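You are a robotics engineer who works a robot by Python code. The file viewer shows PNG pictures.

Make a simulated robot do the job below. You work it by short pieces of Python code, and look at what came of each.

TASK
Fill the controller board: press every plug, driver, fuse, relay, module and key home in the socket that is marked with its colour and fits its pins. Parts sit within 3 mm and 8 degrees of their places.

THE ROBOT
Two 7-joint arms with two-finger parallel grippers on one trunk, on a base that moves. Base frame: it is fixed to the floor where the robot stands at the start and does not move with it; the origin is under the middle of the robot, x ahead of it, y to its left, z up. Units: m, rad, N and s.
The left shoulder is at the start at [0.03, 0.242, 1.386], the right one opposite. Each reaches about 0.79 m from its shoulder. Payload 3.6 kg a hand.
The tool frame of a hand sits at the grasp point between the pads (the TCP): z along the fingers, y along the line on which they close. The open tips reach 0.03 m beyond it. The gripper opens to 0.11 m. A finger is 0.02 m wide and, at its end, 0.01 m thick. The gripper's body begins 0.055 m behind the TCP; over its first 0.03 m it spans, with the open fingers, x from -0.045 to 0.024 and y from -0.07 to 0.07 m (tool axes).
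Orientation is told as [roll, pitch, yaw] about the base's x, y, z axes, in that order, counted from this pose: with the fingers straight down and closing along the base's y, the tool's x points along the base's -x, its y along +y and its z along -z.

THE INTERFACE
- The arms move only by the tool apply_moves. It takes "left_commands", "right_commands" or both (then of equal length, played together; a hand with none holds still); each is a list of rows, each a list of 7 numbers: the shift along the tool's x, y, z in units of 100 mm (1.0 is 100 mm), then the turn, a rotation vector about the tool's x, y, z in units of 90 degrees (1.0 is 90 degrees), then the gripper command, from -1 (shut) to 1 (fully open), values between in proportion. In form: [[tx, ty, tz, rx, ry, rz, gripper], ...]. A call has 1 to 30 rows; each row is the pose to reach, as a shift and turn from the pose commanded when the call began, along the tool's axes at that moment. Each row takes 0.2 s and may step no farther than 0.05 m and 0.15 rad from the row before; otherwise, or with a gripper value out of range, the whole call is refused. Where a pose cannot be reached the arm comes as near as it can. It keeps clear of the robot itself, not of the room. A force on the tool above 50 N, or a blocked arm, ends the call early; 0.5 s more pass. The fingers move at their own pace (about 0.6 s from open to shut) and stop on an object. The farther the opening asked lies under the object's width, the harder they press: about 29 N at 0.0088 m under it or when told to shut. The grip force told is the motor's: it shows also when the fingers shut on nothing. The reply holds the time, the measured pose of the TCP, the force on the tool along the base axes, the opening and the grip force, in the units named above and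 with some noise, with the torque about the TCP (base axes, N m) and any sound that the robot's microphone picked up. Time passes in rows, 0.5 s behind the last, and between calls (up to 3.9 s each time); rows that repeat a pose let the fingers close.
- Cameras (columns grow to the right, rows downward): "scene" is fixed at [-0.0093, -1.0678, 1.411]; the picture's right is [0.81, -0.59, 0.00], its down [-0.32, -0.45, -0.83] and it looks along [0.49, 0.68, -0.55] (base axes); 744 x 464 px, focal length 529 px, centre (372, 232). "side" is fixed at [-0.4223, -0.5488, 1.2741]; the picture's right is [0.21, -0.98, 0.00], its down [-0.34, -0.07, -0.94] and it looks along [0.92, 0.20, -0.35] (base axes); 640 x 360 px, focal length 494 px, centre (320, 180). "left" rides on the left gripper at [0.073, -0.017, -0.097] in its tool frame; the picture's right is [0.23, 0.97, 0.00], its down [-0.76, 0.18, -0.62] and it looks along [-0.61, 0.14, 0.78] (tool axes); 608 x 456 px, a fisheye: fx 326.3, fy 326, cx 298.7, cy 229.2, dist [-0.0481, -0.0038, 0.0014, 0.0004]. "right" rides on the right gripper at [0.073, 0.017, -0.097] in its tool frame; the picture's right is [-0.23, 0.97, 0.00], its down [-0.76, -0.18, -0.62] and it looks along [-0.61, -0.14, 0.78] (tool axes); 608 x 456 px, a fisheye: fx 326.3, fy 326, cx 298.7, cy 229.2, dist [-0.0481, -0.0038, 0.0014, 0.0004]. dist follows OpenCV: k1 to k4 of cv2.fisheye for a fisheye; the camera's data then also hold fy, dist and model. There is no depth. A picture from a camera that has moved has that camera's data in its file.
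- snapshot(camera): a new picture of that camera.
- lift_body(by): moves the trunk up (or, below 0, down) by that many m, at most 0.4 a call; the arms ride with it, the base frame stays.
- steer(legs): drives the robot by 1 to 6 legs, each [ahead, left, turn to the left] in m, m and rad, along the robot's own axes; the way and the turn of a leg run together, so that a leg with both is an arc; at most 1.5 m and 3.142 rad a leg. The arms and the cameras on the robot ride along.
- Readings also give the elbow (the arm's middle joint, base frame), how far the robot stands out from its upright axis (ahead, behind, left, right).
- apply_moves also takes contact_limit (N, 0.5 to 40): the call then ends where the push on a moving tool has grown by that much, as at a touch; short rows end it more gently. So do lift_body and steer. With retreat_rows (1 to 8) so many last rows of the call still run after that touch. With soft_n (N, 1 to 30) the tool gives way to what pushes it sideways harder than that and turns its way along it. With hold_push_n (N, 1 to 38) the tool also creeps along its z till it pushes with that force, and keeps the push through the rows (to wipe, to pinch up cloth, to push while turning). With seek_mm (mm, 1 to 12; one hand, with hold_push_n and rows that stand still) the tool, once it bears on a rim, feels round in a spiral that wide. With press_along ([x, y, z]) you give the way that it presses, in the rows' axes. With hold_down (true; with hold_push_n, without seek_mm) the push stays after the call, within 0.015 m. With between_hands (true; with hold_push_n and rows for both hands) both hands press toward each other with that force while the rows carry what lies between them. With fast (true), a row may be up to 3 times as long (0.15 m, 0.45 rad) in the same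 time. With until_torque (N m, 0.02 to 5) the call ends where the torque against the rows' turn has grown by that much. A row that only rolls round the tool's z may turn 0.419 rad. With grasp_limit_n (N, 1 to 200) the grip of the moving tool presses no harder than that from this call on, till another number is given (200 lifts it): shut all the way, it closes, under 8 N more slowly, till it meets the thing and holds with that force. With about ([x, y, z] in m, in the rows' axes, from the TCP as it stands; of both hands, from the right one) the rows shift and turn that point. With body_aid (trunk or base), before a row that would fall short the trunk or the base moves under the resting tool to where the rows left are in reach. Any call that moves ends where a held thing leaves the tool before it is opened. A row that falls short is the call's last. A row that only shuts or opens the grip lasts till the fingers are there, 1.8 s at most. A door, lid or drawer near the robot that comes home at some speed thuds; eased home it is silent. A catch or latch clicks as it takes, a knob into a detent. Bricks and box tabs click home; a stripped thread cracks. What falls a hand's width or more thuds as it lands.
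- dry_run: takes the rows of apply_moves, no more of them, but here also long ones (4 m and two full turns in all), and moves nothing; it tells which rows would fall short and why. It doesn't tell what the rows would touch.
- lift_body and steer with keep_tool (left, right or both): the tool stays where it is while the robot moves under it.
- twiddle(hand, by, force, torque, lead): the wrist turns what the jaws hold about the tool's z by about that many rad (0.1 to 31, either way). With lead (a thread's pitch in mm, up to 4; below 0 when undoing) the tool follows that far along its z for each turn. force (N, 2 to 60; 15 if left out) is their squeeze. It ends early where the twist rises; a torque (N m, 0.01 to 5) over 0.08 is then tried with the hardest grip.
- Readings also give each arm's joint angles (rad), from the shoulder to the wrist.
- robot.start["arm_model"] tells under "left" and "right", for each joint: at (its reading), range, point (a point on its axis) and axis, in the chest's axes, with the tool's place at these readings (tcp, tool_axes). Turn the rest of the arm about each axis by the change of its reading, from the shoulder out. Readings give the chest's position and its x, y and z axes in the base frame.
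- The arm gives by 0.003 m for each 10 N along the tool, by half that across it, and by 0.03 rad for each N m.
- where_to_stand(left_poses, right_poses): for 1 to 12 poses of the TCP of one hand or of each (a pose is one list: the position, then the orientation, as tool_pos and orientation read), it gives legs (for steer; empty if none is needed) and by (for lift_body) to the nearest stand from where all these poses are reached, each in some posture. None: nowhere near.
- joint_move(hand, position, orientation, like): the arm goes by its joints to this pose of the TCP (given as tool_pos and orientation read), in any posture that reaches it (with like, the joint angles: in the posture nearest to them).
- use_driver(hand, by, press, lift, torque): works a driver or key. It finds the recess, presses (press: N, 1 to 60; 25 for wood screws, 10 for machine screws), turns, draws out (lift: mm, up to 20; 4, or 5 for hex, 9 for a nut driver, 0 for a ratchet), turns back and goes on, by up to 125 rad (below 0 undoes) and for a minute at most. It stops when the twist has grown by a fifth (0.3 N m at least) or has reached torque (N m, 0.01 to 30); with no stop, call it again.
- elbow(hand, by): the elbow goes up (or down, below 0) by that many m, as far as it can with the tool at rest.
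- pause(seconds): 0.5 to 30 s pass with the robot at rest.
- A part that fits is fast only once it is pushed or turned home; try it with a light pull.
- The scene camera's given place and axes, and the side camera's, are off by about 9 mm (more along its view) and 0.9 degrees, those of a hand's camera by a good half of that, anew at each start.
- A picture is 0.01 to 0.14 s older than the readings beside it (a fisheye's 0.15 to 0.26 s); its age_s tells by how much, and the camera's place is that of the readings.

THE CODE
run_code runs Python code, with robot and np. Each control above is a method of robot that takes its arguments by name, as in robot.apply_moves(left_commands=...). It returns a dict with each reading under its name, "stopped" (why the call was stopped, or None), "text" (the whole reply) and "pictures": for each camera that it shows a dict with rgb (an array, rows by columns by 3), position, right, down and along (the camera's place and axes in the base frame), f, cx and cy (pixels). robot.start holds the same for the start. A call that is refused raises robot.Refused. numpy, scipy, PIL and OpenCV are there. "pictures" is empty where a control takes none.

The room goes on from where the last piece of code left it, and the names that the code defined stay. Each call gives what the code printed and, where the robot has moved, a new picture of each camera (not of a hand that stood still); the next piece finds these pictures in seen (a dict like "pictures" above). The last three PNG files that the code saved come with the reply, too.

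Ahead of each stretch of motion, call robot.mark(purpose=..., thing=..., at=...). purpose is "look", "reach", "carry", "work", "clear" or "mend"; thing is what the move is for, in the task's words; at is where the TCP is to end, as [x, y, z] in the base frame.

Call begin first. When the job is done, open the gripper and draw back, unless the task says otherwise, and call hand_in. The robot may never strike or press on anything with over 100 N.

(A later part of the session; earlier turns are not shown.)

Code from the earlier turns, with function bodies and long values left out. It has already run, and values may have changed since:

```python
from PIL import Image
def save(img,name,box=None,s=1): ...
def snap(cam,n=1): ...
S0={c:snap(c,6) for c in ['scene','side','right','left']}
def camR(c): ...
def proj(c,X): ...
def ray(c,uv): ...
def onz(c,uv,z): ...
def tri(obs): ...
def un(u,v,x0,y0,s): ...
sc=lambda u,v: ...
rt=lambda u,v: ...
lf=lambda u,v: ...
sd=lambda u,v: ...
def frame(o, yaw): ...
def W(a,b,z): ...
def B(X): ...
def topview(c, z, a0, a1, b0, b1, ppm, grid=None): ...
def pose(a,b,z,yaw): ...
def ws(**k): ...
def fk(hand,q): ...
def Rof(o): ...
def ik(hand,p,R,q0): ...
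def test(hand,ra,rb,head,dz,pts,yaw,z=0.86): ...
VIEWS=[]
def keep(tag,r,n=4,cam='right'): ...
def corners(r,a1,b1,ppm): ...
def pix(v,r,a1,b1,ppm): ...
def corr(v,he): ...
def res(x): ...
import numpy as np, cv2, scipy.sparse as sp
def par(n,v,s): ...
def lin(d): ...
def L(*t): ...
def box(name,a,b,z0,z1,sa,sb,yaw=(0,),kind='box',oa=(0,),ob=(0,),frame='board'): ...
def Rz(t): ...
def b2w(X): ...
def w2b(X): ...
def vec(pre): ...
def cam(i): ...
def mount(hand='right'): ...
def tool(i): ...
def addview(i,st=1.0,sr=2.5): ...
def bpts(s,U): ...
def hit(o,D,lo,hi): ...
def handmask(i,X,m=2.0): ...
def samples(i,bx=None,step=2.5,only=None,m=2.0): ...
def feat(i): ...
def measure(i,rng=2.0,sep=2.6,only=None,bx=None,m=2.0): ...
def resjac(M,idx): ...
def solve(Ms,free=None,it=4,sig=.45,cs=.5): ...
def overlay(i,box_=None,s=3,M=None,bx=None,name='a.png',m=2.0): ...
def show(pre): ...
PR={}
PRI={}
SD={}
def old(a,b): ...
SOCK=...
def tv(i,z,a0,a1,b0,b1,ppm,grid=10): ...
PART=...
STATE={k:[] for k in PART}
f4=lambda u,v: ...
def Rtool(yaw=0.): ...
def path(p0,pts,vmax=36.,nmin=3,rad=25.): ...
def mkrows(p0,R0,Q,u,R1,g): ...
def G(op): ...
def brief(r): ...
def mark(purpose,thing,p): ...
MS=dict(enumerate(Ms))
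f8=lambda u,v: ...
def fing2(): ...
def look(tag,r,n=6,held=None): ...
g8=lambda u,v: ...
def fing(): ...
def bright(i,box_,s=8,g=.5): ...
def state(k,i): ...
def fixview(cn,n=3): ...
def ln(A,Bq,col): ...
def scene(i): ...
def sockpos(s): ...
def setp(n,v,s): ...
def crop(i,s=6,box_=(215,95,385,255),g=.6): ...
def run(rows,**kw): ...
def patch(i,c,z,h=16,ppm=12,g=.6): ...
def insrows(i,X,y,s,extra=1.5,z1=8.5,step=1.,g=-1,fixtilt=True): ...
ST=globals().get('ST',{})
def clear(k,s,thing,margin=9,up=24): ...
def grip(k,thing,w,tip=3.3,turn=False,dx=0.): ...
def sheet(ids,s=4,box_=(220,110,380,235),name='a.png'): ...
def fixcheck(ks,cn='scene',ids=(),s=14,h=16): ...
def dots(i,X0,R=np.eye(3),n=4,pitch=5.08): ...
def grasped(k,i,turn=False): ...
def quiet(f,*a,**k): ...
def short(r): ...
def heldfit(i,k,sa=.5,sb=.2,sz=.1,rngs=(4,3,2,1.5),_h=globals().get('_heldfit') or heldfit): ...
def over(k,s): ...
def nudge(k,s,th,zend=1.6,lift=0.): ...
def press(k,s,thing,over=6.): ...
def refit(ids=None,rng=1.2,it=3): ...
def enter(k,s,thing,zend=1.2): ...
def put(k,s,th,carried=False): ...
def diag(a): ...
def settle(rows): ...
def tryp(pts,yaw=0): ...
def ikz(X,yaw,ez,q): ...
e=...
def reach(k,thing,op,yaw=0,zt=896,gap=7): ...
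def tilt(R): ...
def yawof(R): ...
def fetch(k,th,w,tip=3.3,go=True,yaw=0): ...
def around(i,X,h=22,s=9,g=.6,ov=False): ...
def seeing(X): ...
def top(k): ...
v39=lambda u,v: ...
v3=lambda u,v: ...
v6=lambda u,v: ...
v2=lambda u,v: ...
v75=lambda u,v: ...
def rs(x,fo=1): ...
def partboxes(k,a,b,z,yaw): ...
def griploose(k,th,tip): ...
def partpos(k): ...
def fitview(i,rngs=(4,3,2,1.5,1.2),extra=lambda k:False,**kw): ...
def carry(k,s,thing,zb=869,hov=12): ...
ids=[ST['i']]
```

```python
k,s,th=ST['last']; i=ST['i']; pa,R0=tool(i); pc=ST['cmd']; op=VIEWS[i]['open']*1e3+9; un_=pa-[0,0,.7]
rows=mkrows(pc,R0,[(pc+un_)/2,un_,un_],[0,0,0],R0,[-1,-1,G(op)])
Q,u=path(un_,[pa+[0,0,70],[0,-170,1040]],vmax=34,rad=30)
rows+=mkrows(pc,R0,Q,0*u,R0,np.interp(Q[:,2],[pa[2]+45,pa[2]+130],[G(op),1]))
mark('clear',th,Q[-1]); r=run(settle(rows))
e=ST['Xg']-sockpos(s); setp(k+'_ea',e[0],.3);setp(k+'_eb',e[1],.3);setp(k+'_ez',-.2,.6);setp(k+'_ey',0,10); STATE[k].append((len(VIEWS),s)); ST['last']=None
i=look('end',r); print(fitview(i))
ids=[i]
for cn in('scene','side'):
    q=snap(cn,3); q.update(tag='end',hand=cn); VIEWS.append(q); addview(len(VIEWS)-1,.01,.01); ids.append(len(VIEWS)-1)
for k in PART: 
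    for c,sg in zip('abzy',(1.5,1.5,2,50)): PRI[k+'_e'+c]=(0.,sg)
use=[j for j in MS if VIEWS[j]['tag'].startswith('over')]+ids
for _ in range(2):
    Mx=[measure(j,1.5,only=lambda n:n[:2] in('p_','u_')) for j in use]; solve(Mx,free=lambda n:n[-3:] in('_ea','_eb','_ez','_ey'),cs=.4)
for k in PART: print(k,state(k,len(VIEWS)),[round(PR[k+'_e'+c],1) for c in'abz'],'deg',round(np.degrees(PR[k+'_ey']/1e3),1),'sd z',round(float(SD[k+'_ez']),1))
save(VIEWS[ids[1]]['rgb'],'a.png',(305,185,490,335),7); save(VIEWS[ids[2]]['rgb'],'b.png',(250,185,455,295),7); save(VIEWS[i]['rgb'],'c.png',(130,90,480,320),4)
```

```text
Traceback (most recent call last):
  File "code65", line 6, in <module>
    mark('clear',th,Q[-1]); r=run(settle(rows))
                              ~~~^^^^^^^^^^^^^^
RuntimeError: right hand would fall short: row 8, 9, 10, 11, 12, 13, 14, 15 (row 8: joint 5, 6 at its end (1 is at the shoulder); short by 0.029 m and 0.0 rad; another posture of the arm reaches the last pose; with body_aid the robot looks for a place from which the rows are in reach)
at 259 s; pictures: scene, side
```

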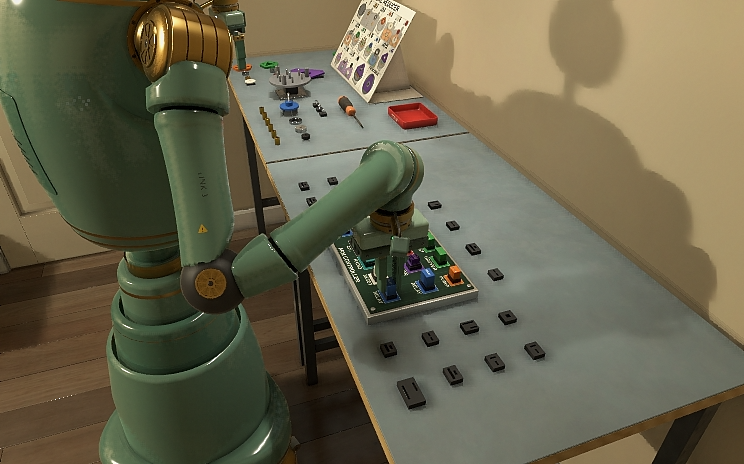

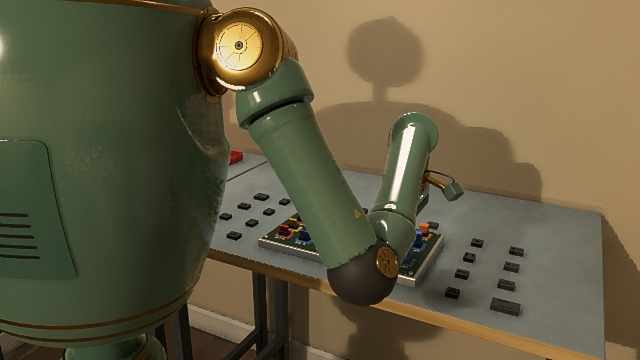

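```python
k,s,th=ST['last']; good=None
for mid,end in[([0,0,45],[50,-270,1020]),([0,0,45],[60,-280,990]),([0,0,40],[70,-300,970])]:
    rows=mkrows(pc,R0,[(pc+un_)/2,un_,un_],[0,0,0],R0,[-1,-1,G(op)])
    Q,u=path(un_,[pa+mid,end],vmax=34,rad=18)
    rows+=mkrows(pc,R0,Q,0*u,R0,np.interp(Q[:,2],[pa[2]+42,pa[2]+100],[G(op),1]))
    t=robot.dry_run(right_commands=settle(rows))['text']; print(end,t[:100])
    if 'every row is in reach' in t: good=rows; break
assert good
mark('clear',th,Q[-1]); r=run(settle(good))
e=ST['Xg']-sockpos(s); setp(k+'_ea',e[0],.3);setp(k+'_eb',e[1],.3);setp(k+'_ez',-.2,.6);setp(k+'_ey',0,10); STATE[k].append((len(VIEWS),s)); ST['last']=None
i=look('end',r); print(fitview(i))
ids=[i]
for cn in('scene','side'):
    q=snap(cn,3); q.update(tag='end',hand=cn); VIEWS.append(q); addview(len(VIEWS)-1,.01,.01); ids.append(len(VIEWS)-1)
for k in PART: 
    for c,sg in zip('abzy',(1.5,1.5,2,50)): PRI[k+'_e'+c]=(0.,sg)
use=[j for j in MS if VIEWS[j]['tag'].startswith('over')]+ids
for _ in range(2):
    Mx=[measure(j,1.5,only=lambda n:n[:2] in('p_','u_')) for j in use]; solve(Mx,free=lambda n:n[-3:] in('_ea','_eb','_ez','_ey'),cs=.4)
for k in PART: print(k,state(k,len(VIEWS)-1),[round(PR[k+'_e'+c],1) for c in'abz'],'deg',round(np.degrees(PR[k+'_ey']/1e3),1),'sd z',round(float(SD[k+'_ez']),1))
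save(VIEWS[ids[1]]['rgb'],'a.png',(305,185,490,335),7); save(VIEWS[ids[2]]['rgb'],'b.png',(250,185,455,295),7)
```

```text
[50, -270, 1020] right hand would fall short: row 9, 10, 11, 12, 13, 14, 15, 16, 17 (row 9: joint 5, 6 at its end (1 
[60, -280, 990] every row is in reach
> t 262.7 F [-0.  -0.6  0.7] open 0.1097 elbow z 1.0654 
[(128, 366, 0.1)]
Traceback (most recent call last):
  File "code66", line 20, in <module>
    Mx=[measure(j,1.5,only=lambda n:n[:2] in('p_','u_')) for j in use]; solve(Mx,free=lambda n:n[-3:] in('_ea','_eb','_ez','_ey'),cs=.4)
                                                                        ~~~~~^^^^^^^^^^^^^^^^^^^^^^^^^^^^^^^^^^^^^^^^^^^^^^^^^^^^^^^^^^^
ValueError: need at least one array to concatenate
at 263 s; pictures: scene, right, side
```

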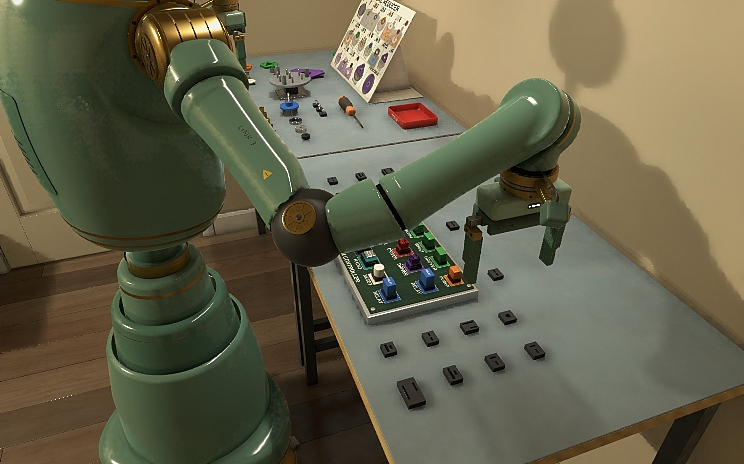

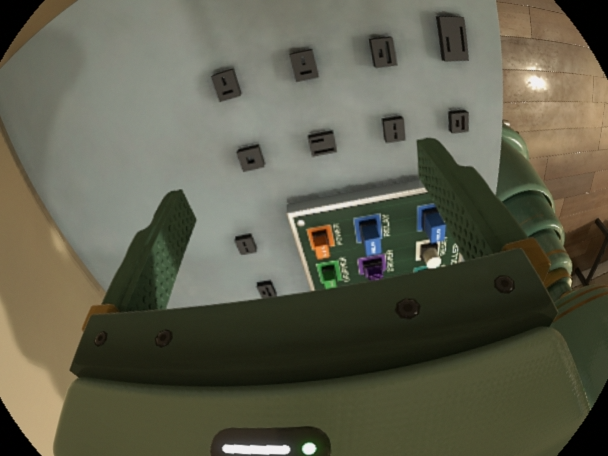

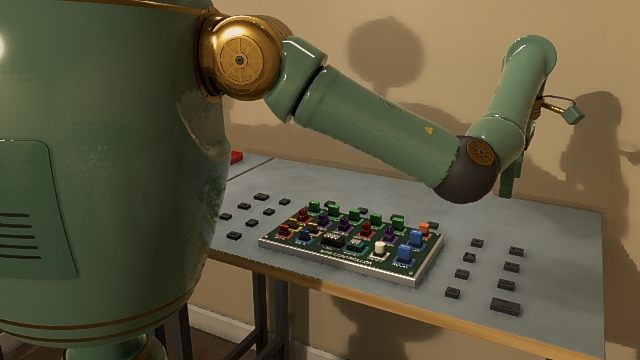

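```python
use=[j for j in MS if VIEWS[j]['tag'].startswith('over')]+[ids[0],ids[2]]
for _ in range(2):
    Mx=[]
    for j in use:
        M=measure(j,1.5,only=lambda n:n[:2] in('p_','u_') and state(n[2:],j) in SOCK)
        if M is not None and len(M['k']): Mx.append(M)
    solve(Mx,free=lambda n:n[-3:] in('_ea','_eb','_ez','_ey'),cs=.4)
for k in PART: print(k,state(k,len(VIEWS)-1),[round(PR[k+'_e'+c],1) for c in'abz'],'deg',round(np.degrees(PR[k+'_ey']/1e3),1),'sd z',round(float(SD[k+'_ez']),1))
c=crop(ids[2],9,(250,190,455,292),.7); w=c.shape[1]//2; Image.fromarray(np.vstack([c[:,:w],c[:,w:]])).save('a.png')
Image.fromarray(np.vstack([cv2.resize(S0['side']['rgb'][130:230,70:290],None,fx=4,fy=4),cv2.resize(VIEWS[ids[2]]['rgb'][130:230,70:290],None,fx=4,fy=4)])[:,560:]).save('b.png')
```

```text
G1 WAIST [0.2, 0.0, 0.3] deg -0.1 sd z 0.4
G2 SHOULDER [0.3, 0.4, 0.4] deg 0.0 sd z 0.1
G3 ELBOW [0.2, -0.4, 0.4] deg 0.1 sd z 0.1
G4 WRIST [0.3, -0.5, 0.3] deg 0.1 sd z 0.1
G5 GRIPPER [0.4, -0.4, 0.1] deg -0.8 sd z 0.2
OR POWER [0.4, -0.5, 0.0] deg -0.5 sd z 0.1
P1 D3 [-0.1, -0.0, 0.1] deg 0.2 sd z 0.1
P2 D2 [0.3, 0.3, -0.0] deg -0.1 sd z 0.0
P3 D5 [-0.3, -0.1, -0.1] deg -0.0 sd z 0.1
R1 D4 [-0.2, -0.0, -0.0] deg -0.4 sd z 0.1
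R2 D1 [0.3, 0.2, 0.0] deg 0.5 sd z 0.1
FB F15 [0.1, 0.3, -2.6] deg 0.3 sd z 1.0
FY F20 [-0.2, 0.7, -0.1] deg 0.2 sd z 0.1
FT F5 [-0.1, 0.4, -0.1] deg 0.2 sd z 0.0
FR F10 [0.0, 0.0, 0.0] deg 0.0 sd z 2.0
RL1 RELAY2 [0.1, 0.1, -0.8] deg -0.3 sd z 0.6
RL2 RELAY1 [0.4, 0.3, -0.5] deg 0.7 sd z 0.4
KEY RESET [-0.1, 0.0, -0.2] deg 0.0 sd z 0.3
CP CPU [0.3, -0.0, 1.1] deg -0.2 sd z 0.9
RA RADIO [-0.1, -0.4, 0.2] deg 0.4 sd z 0.1
at 263 s; pictures: a.png, b.png
```

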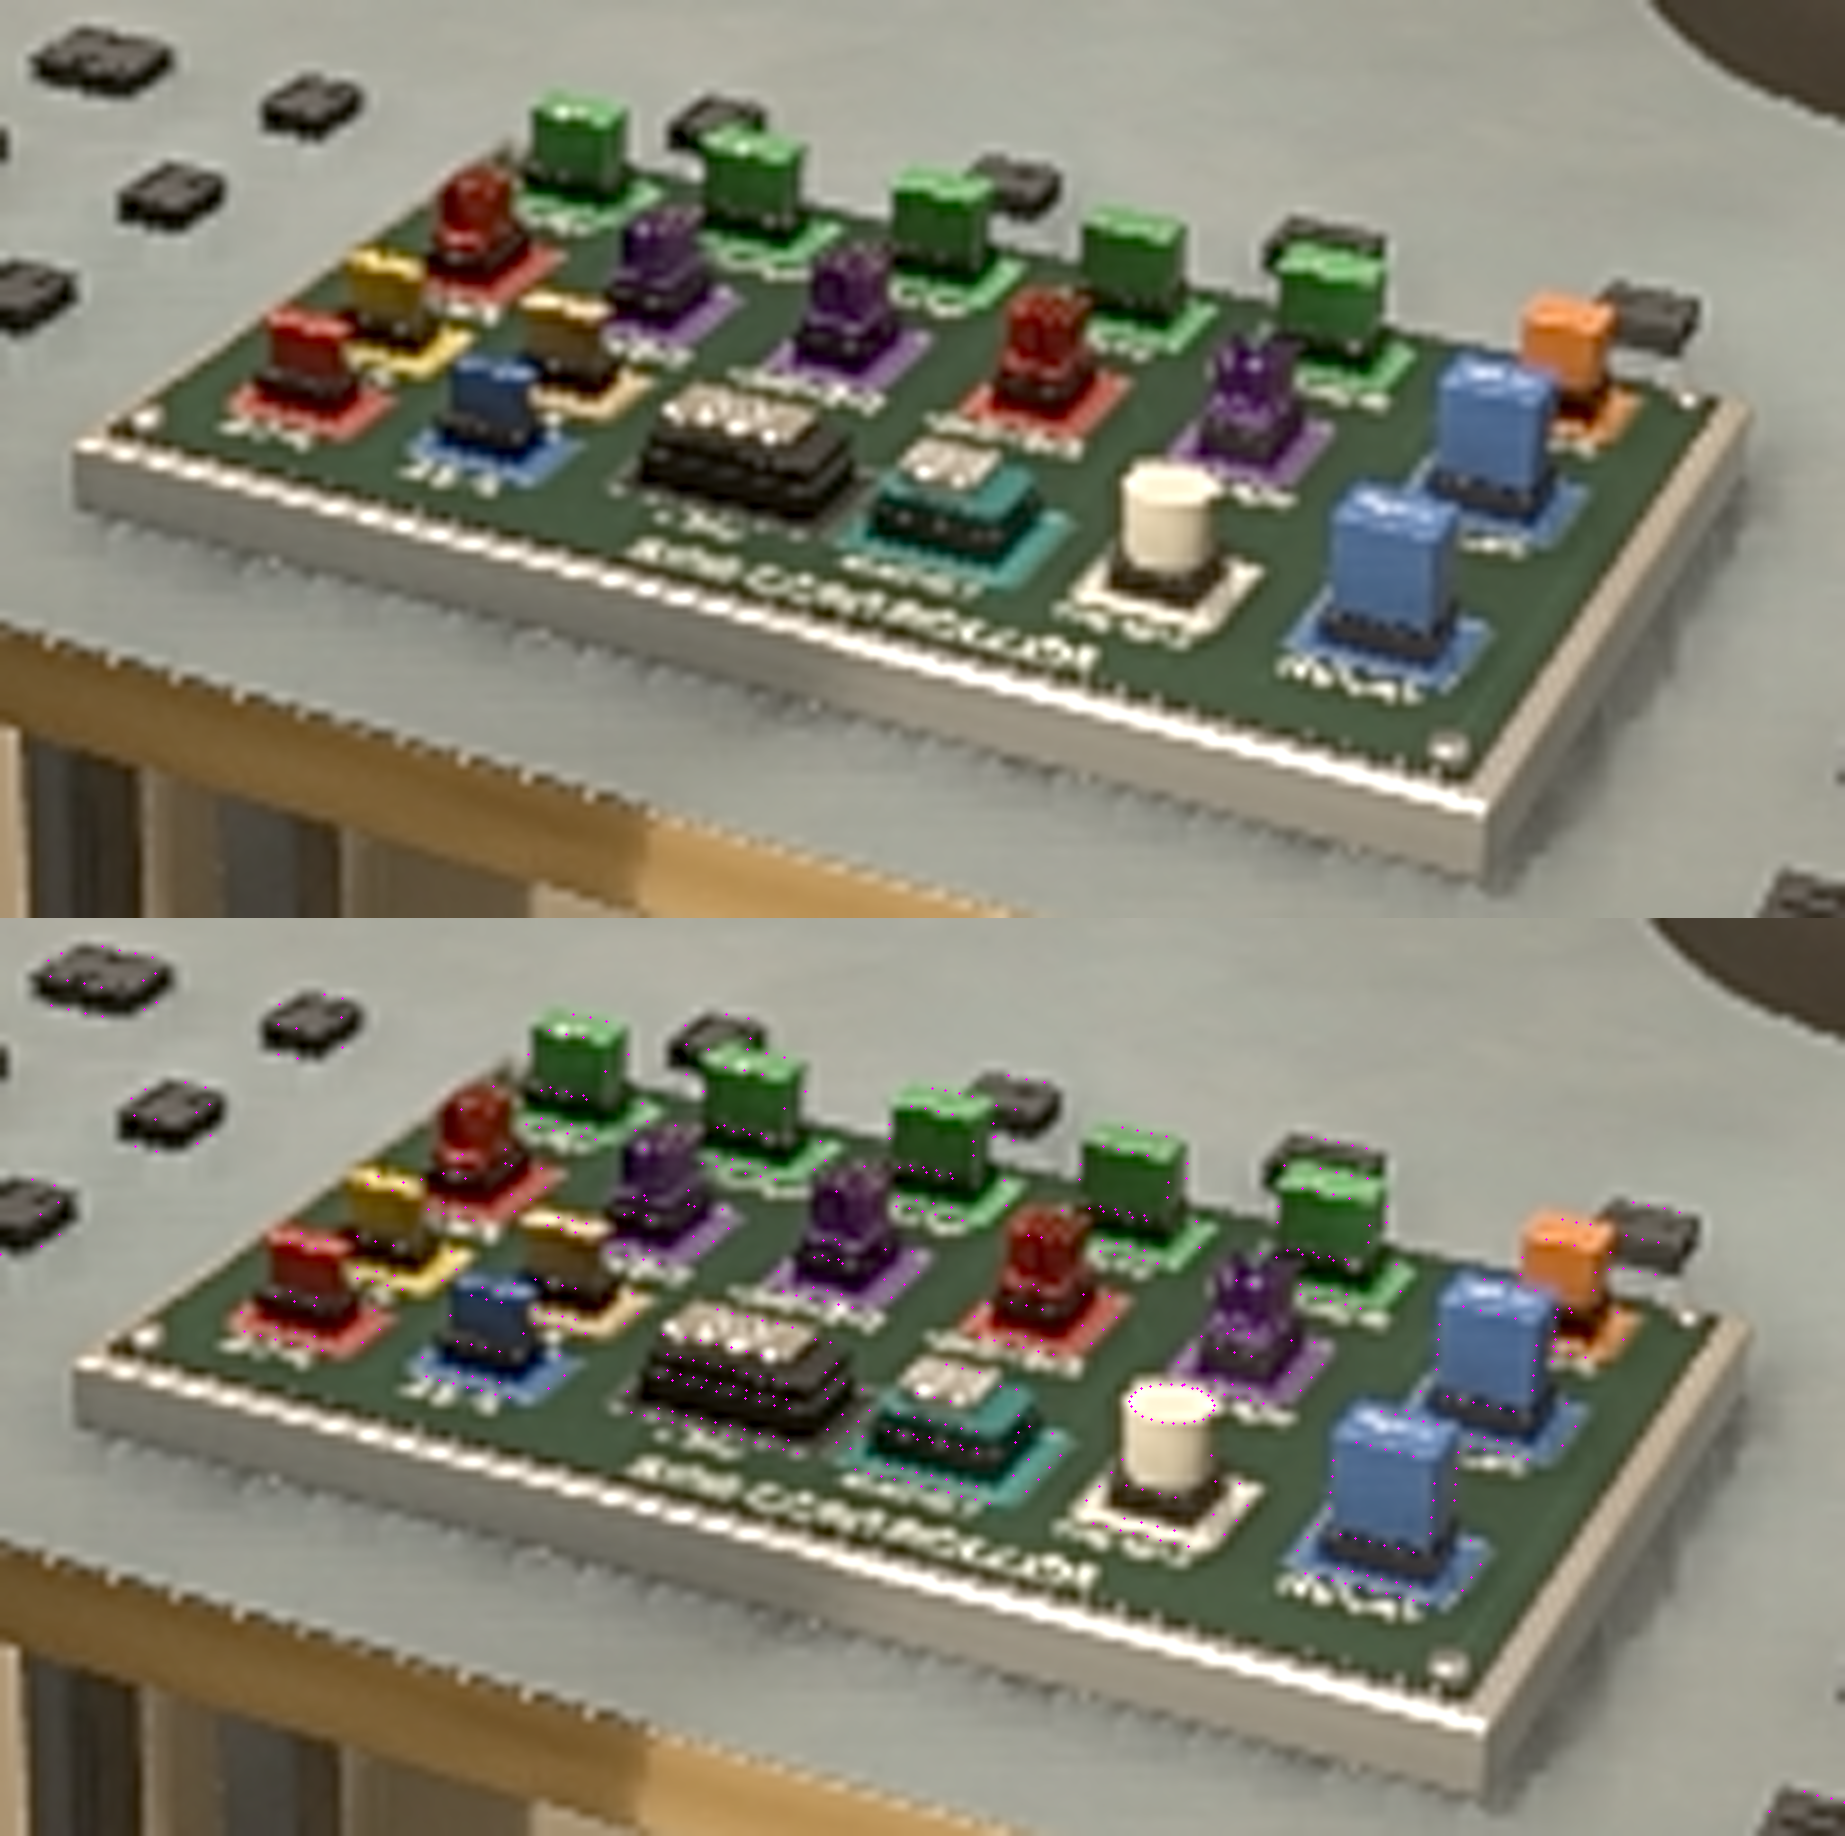

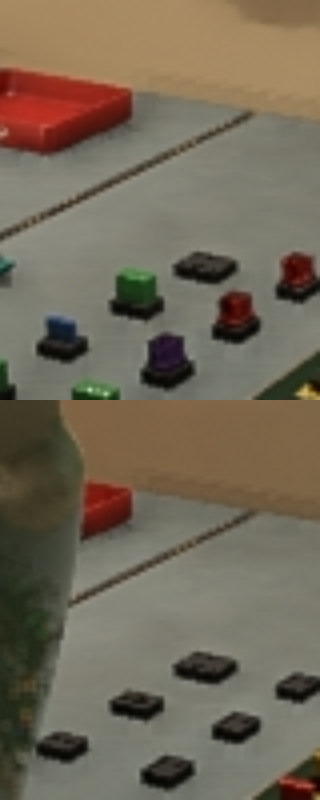

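Request:
hand_in()

```text
Handed in.
```

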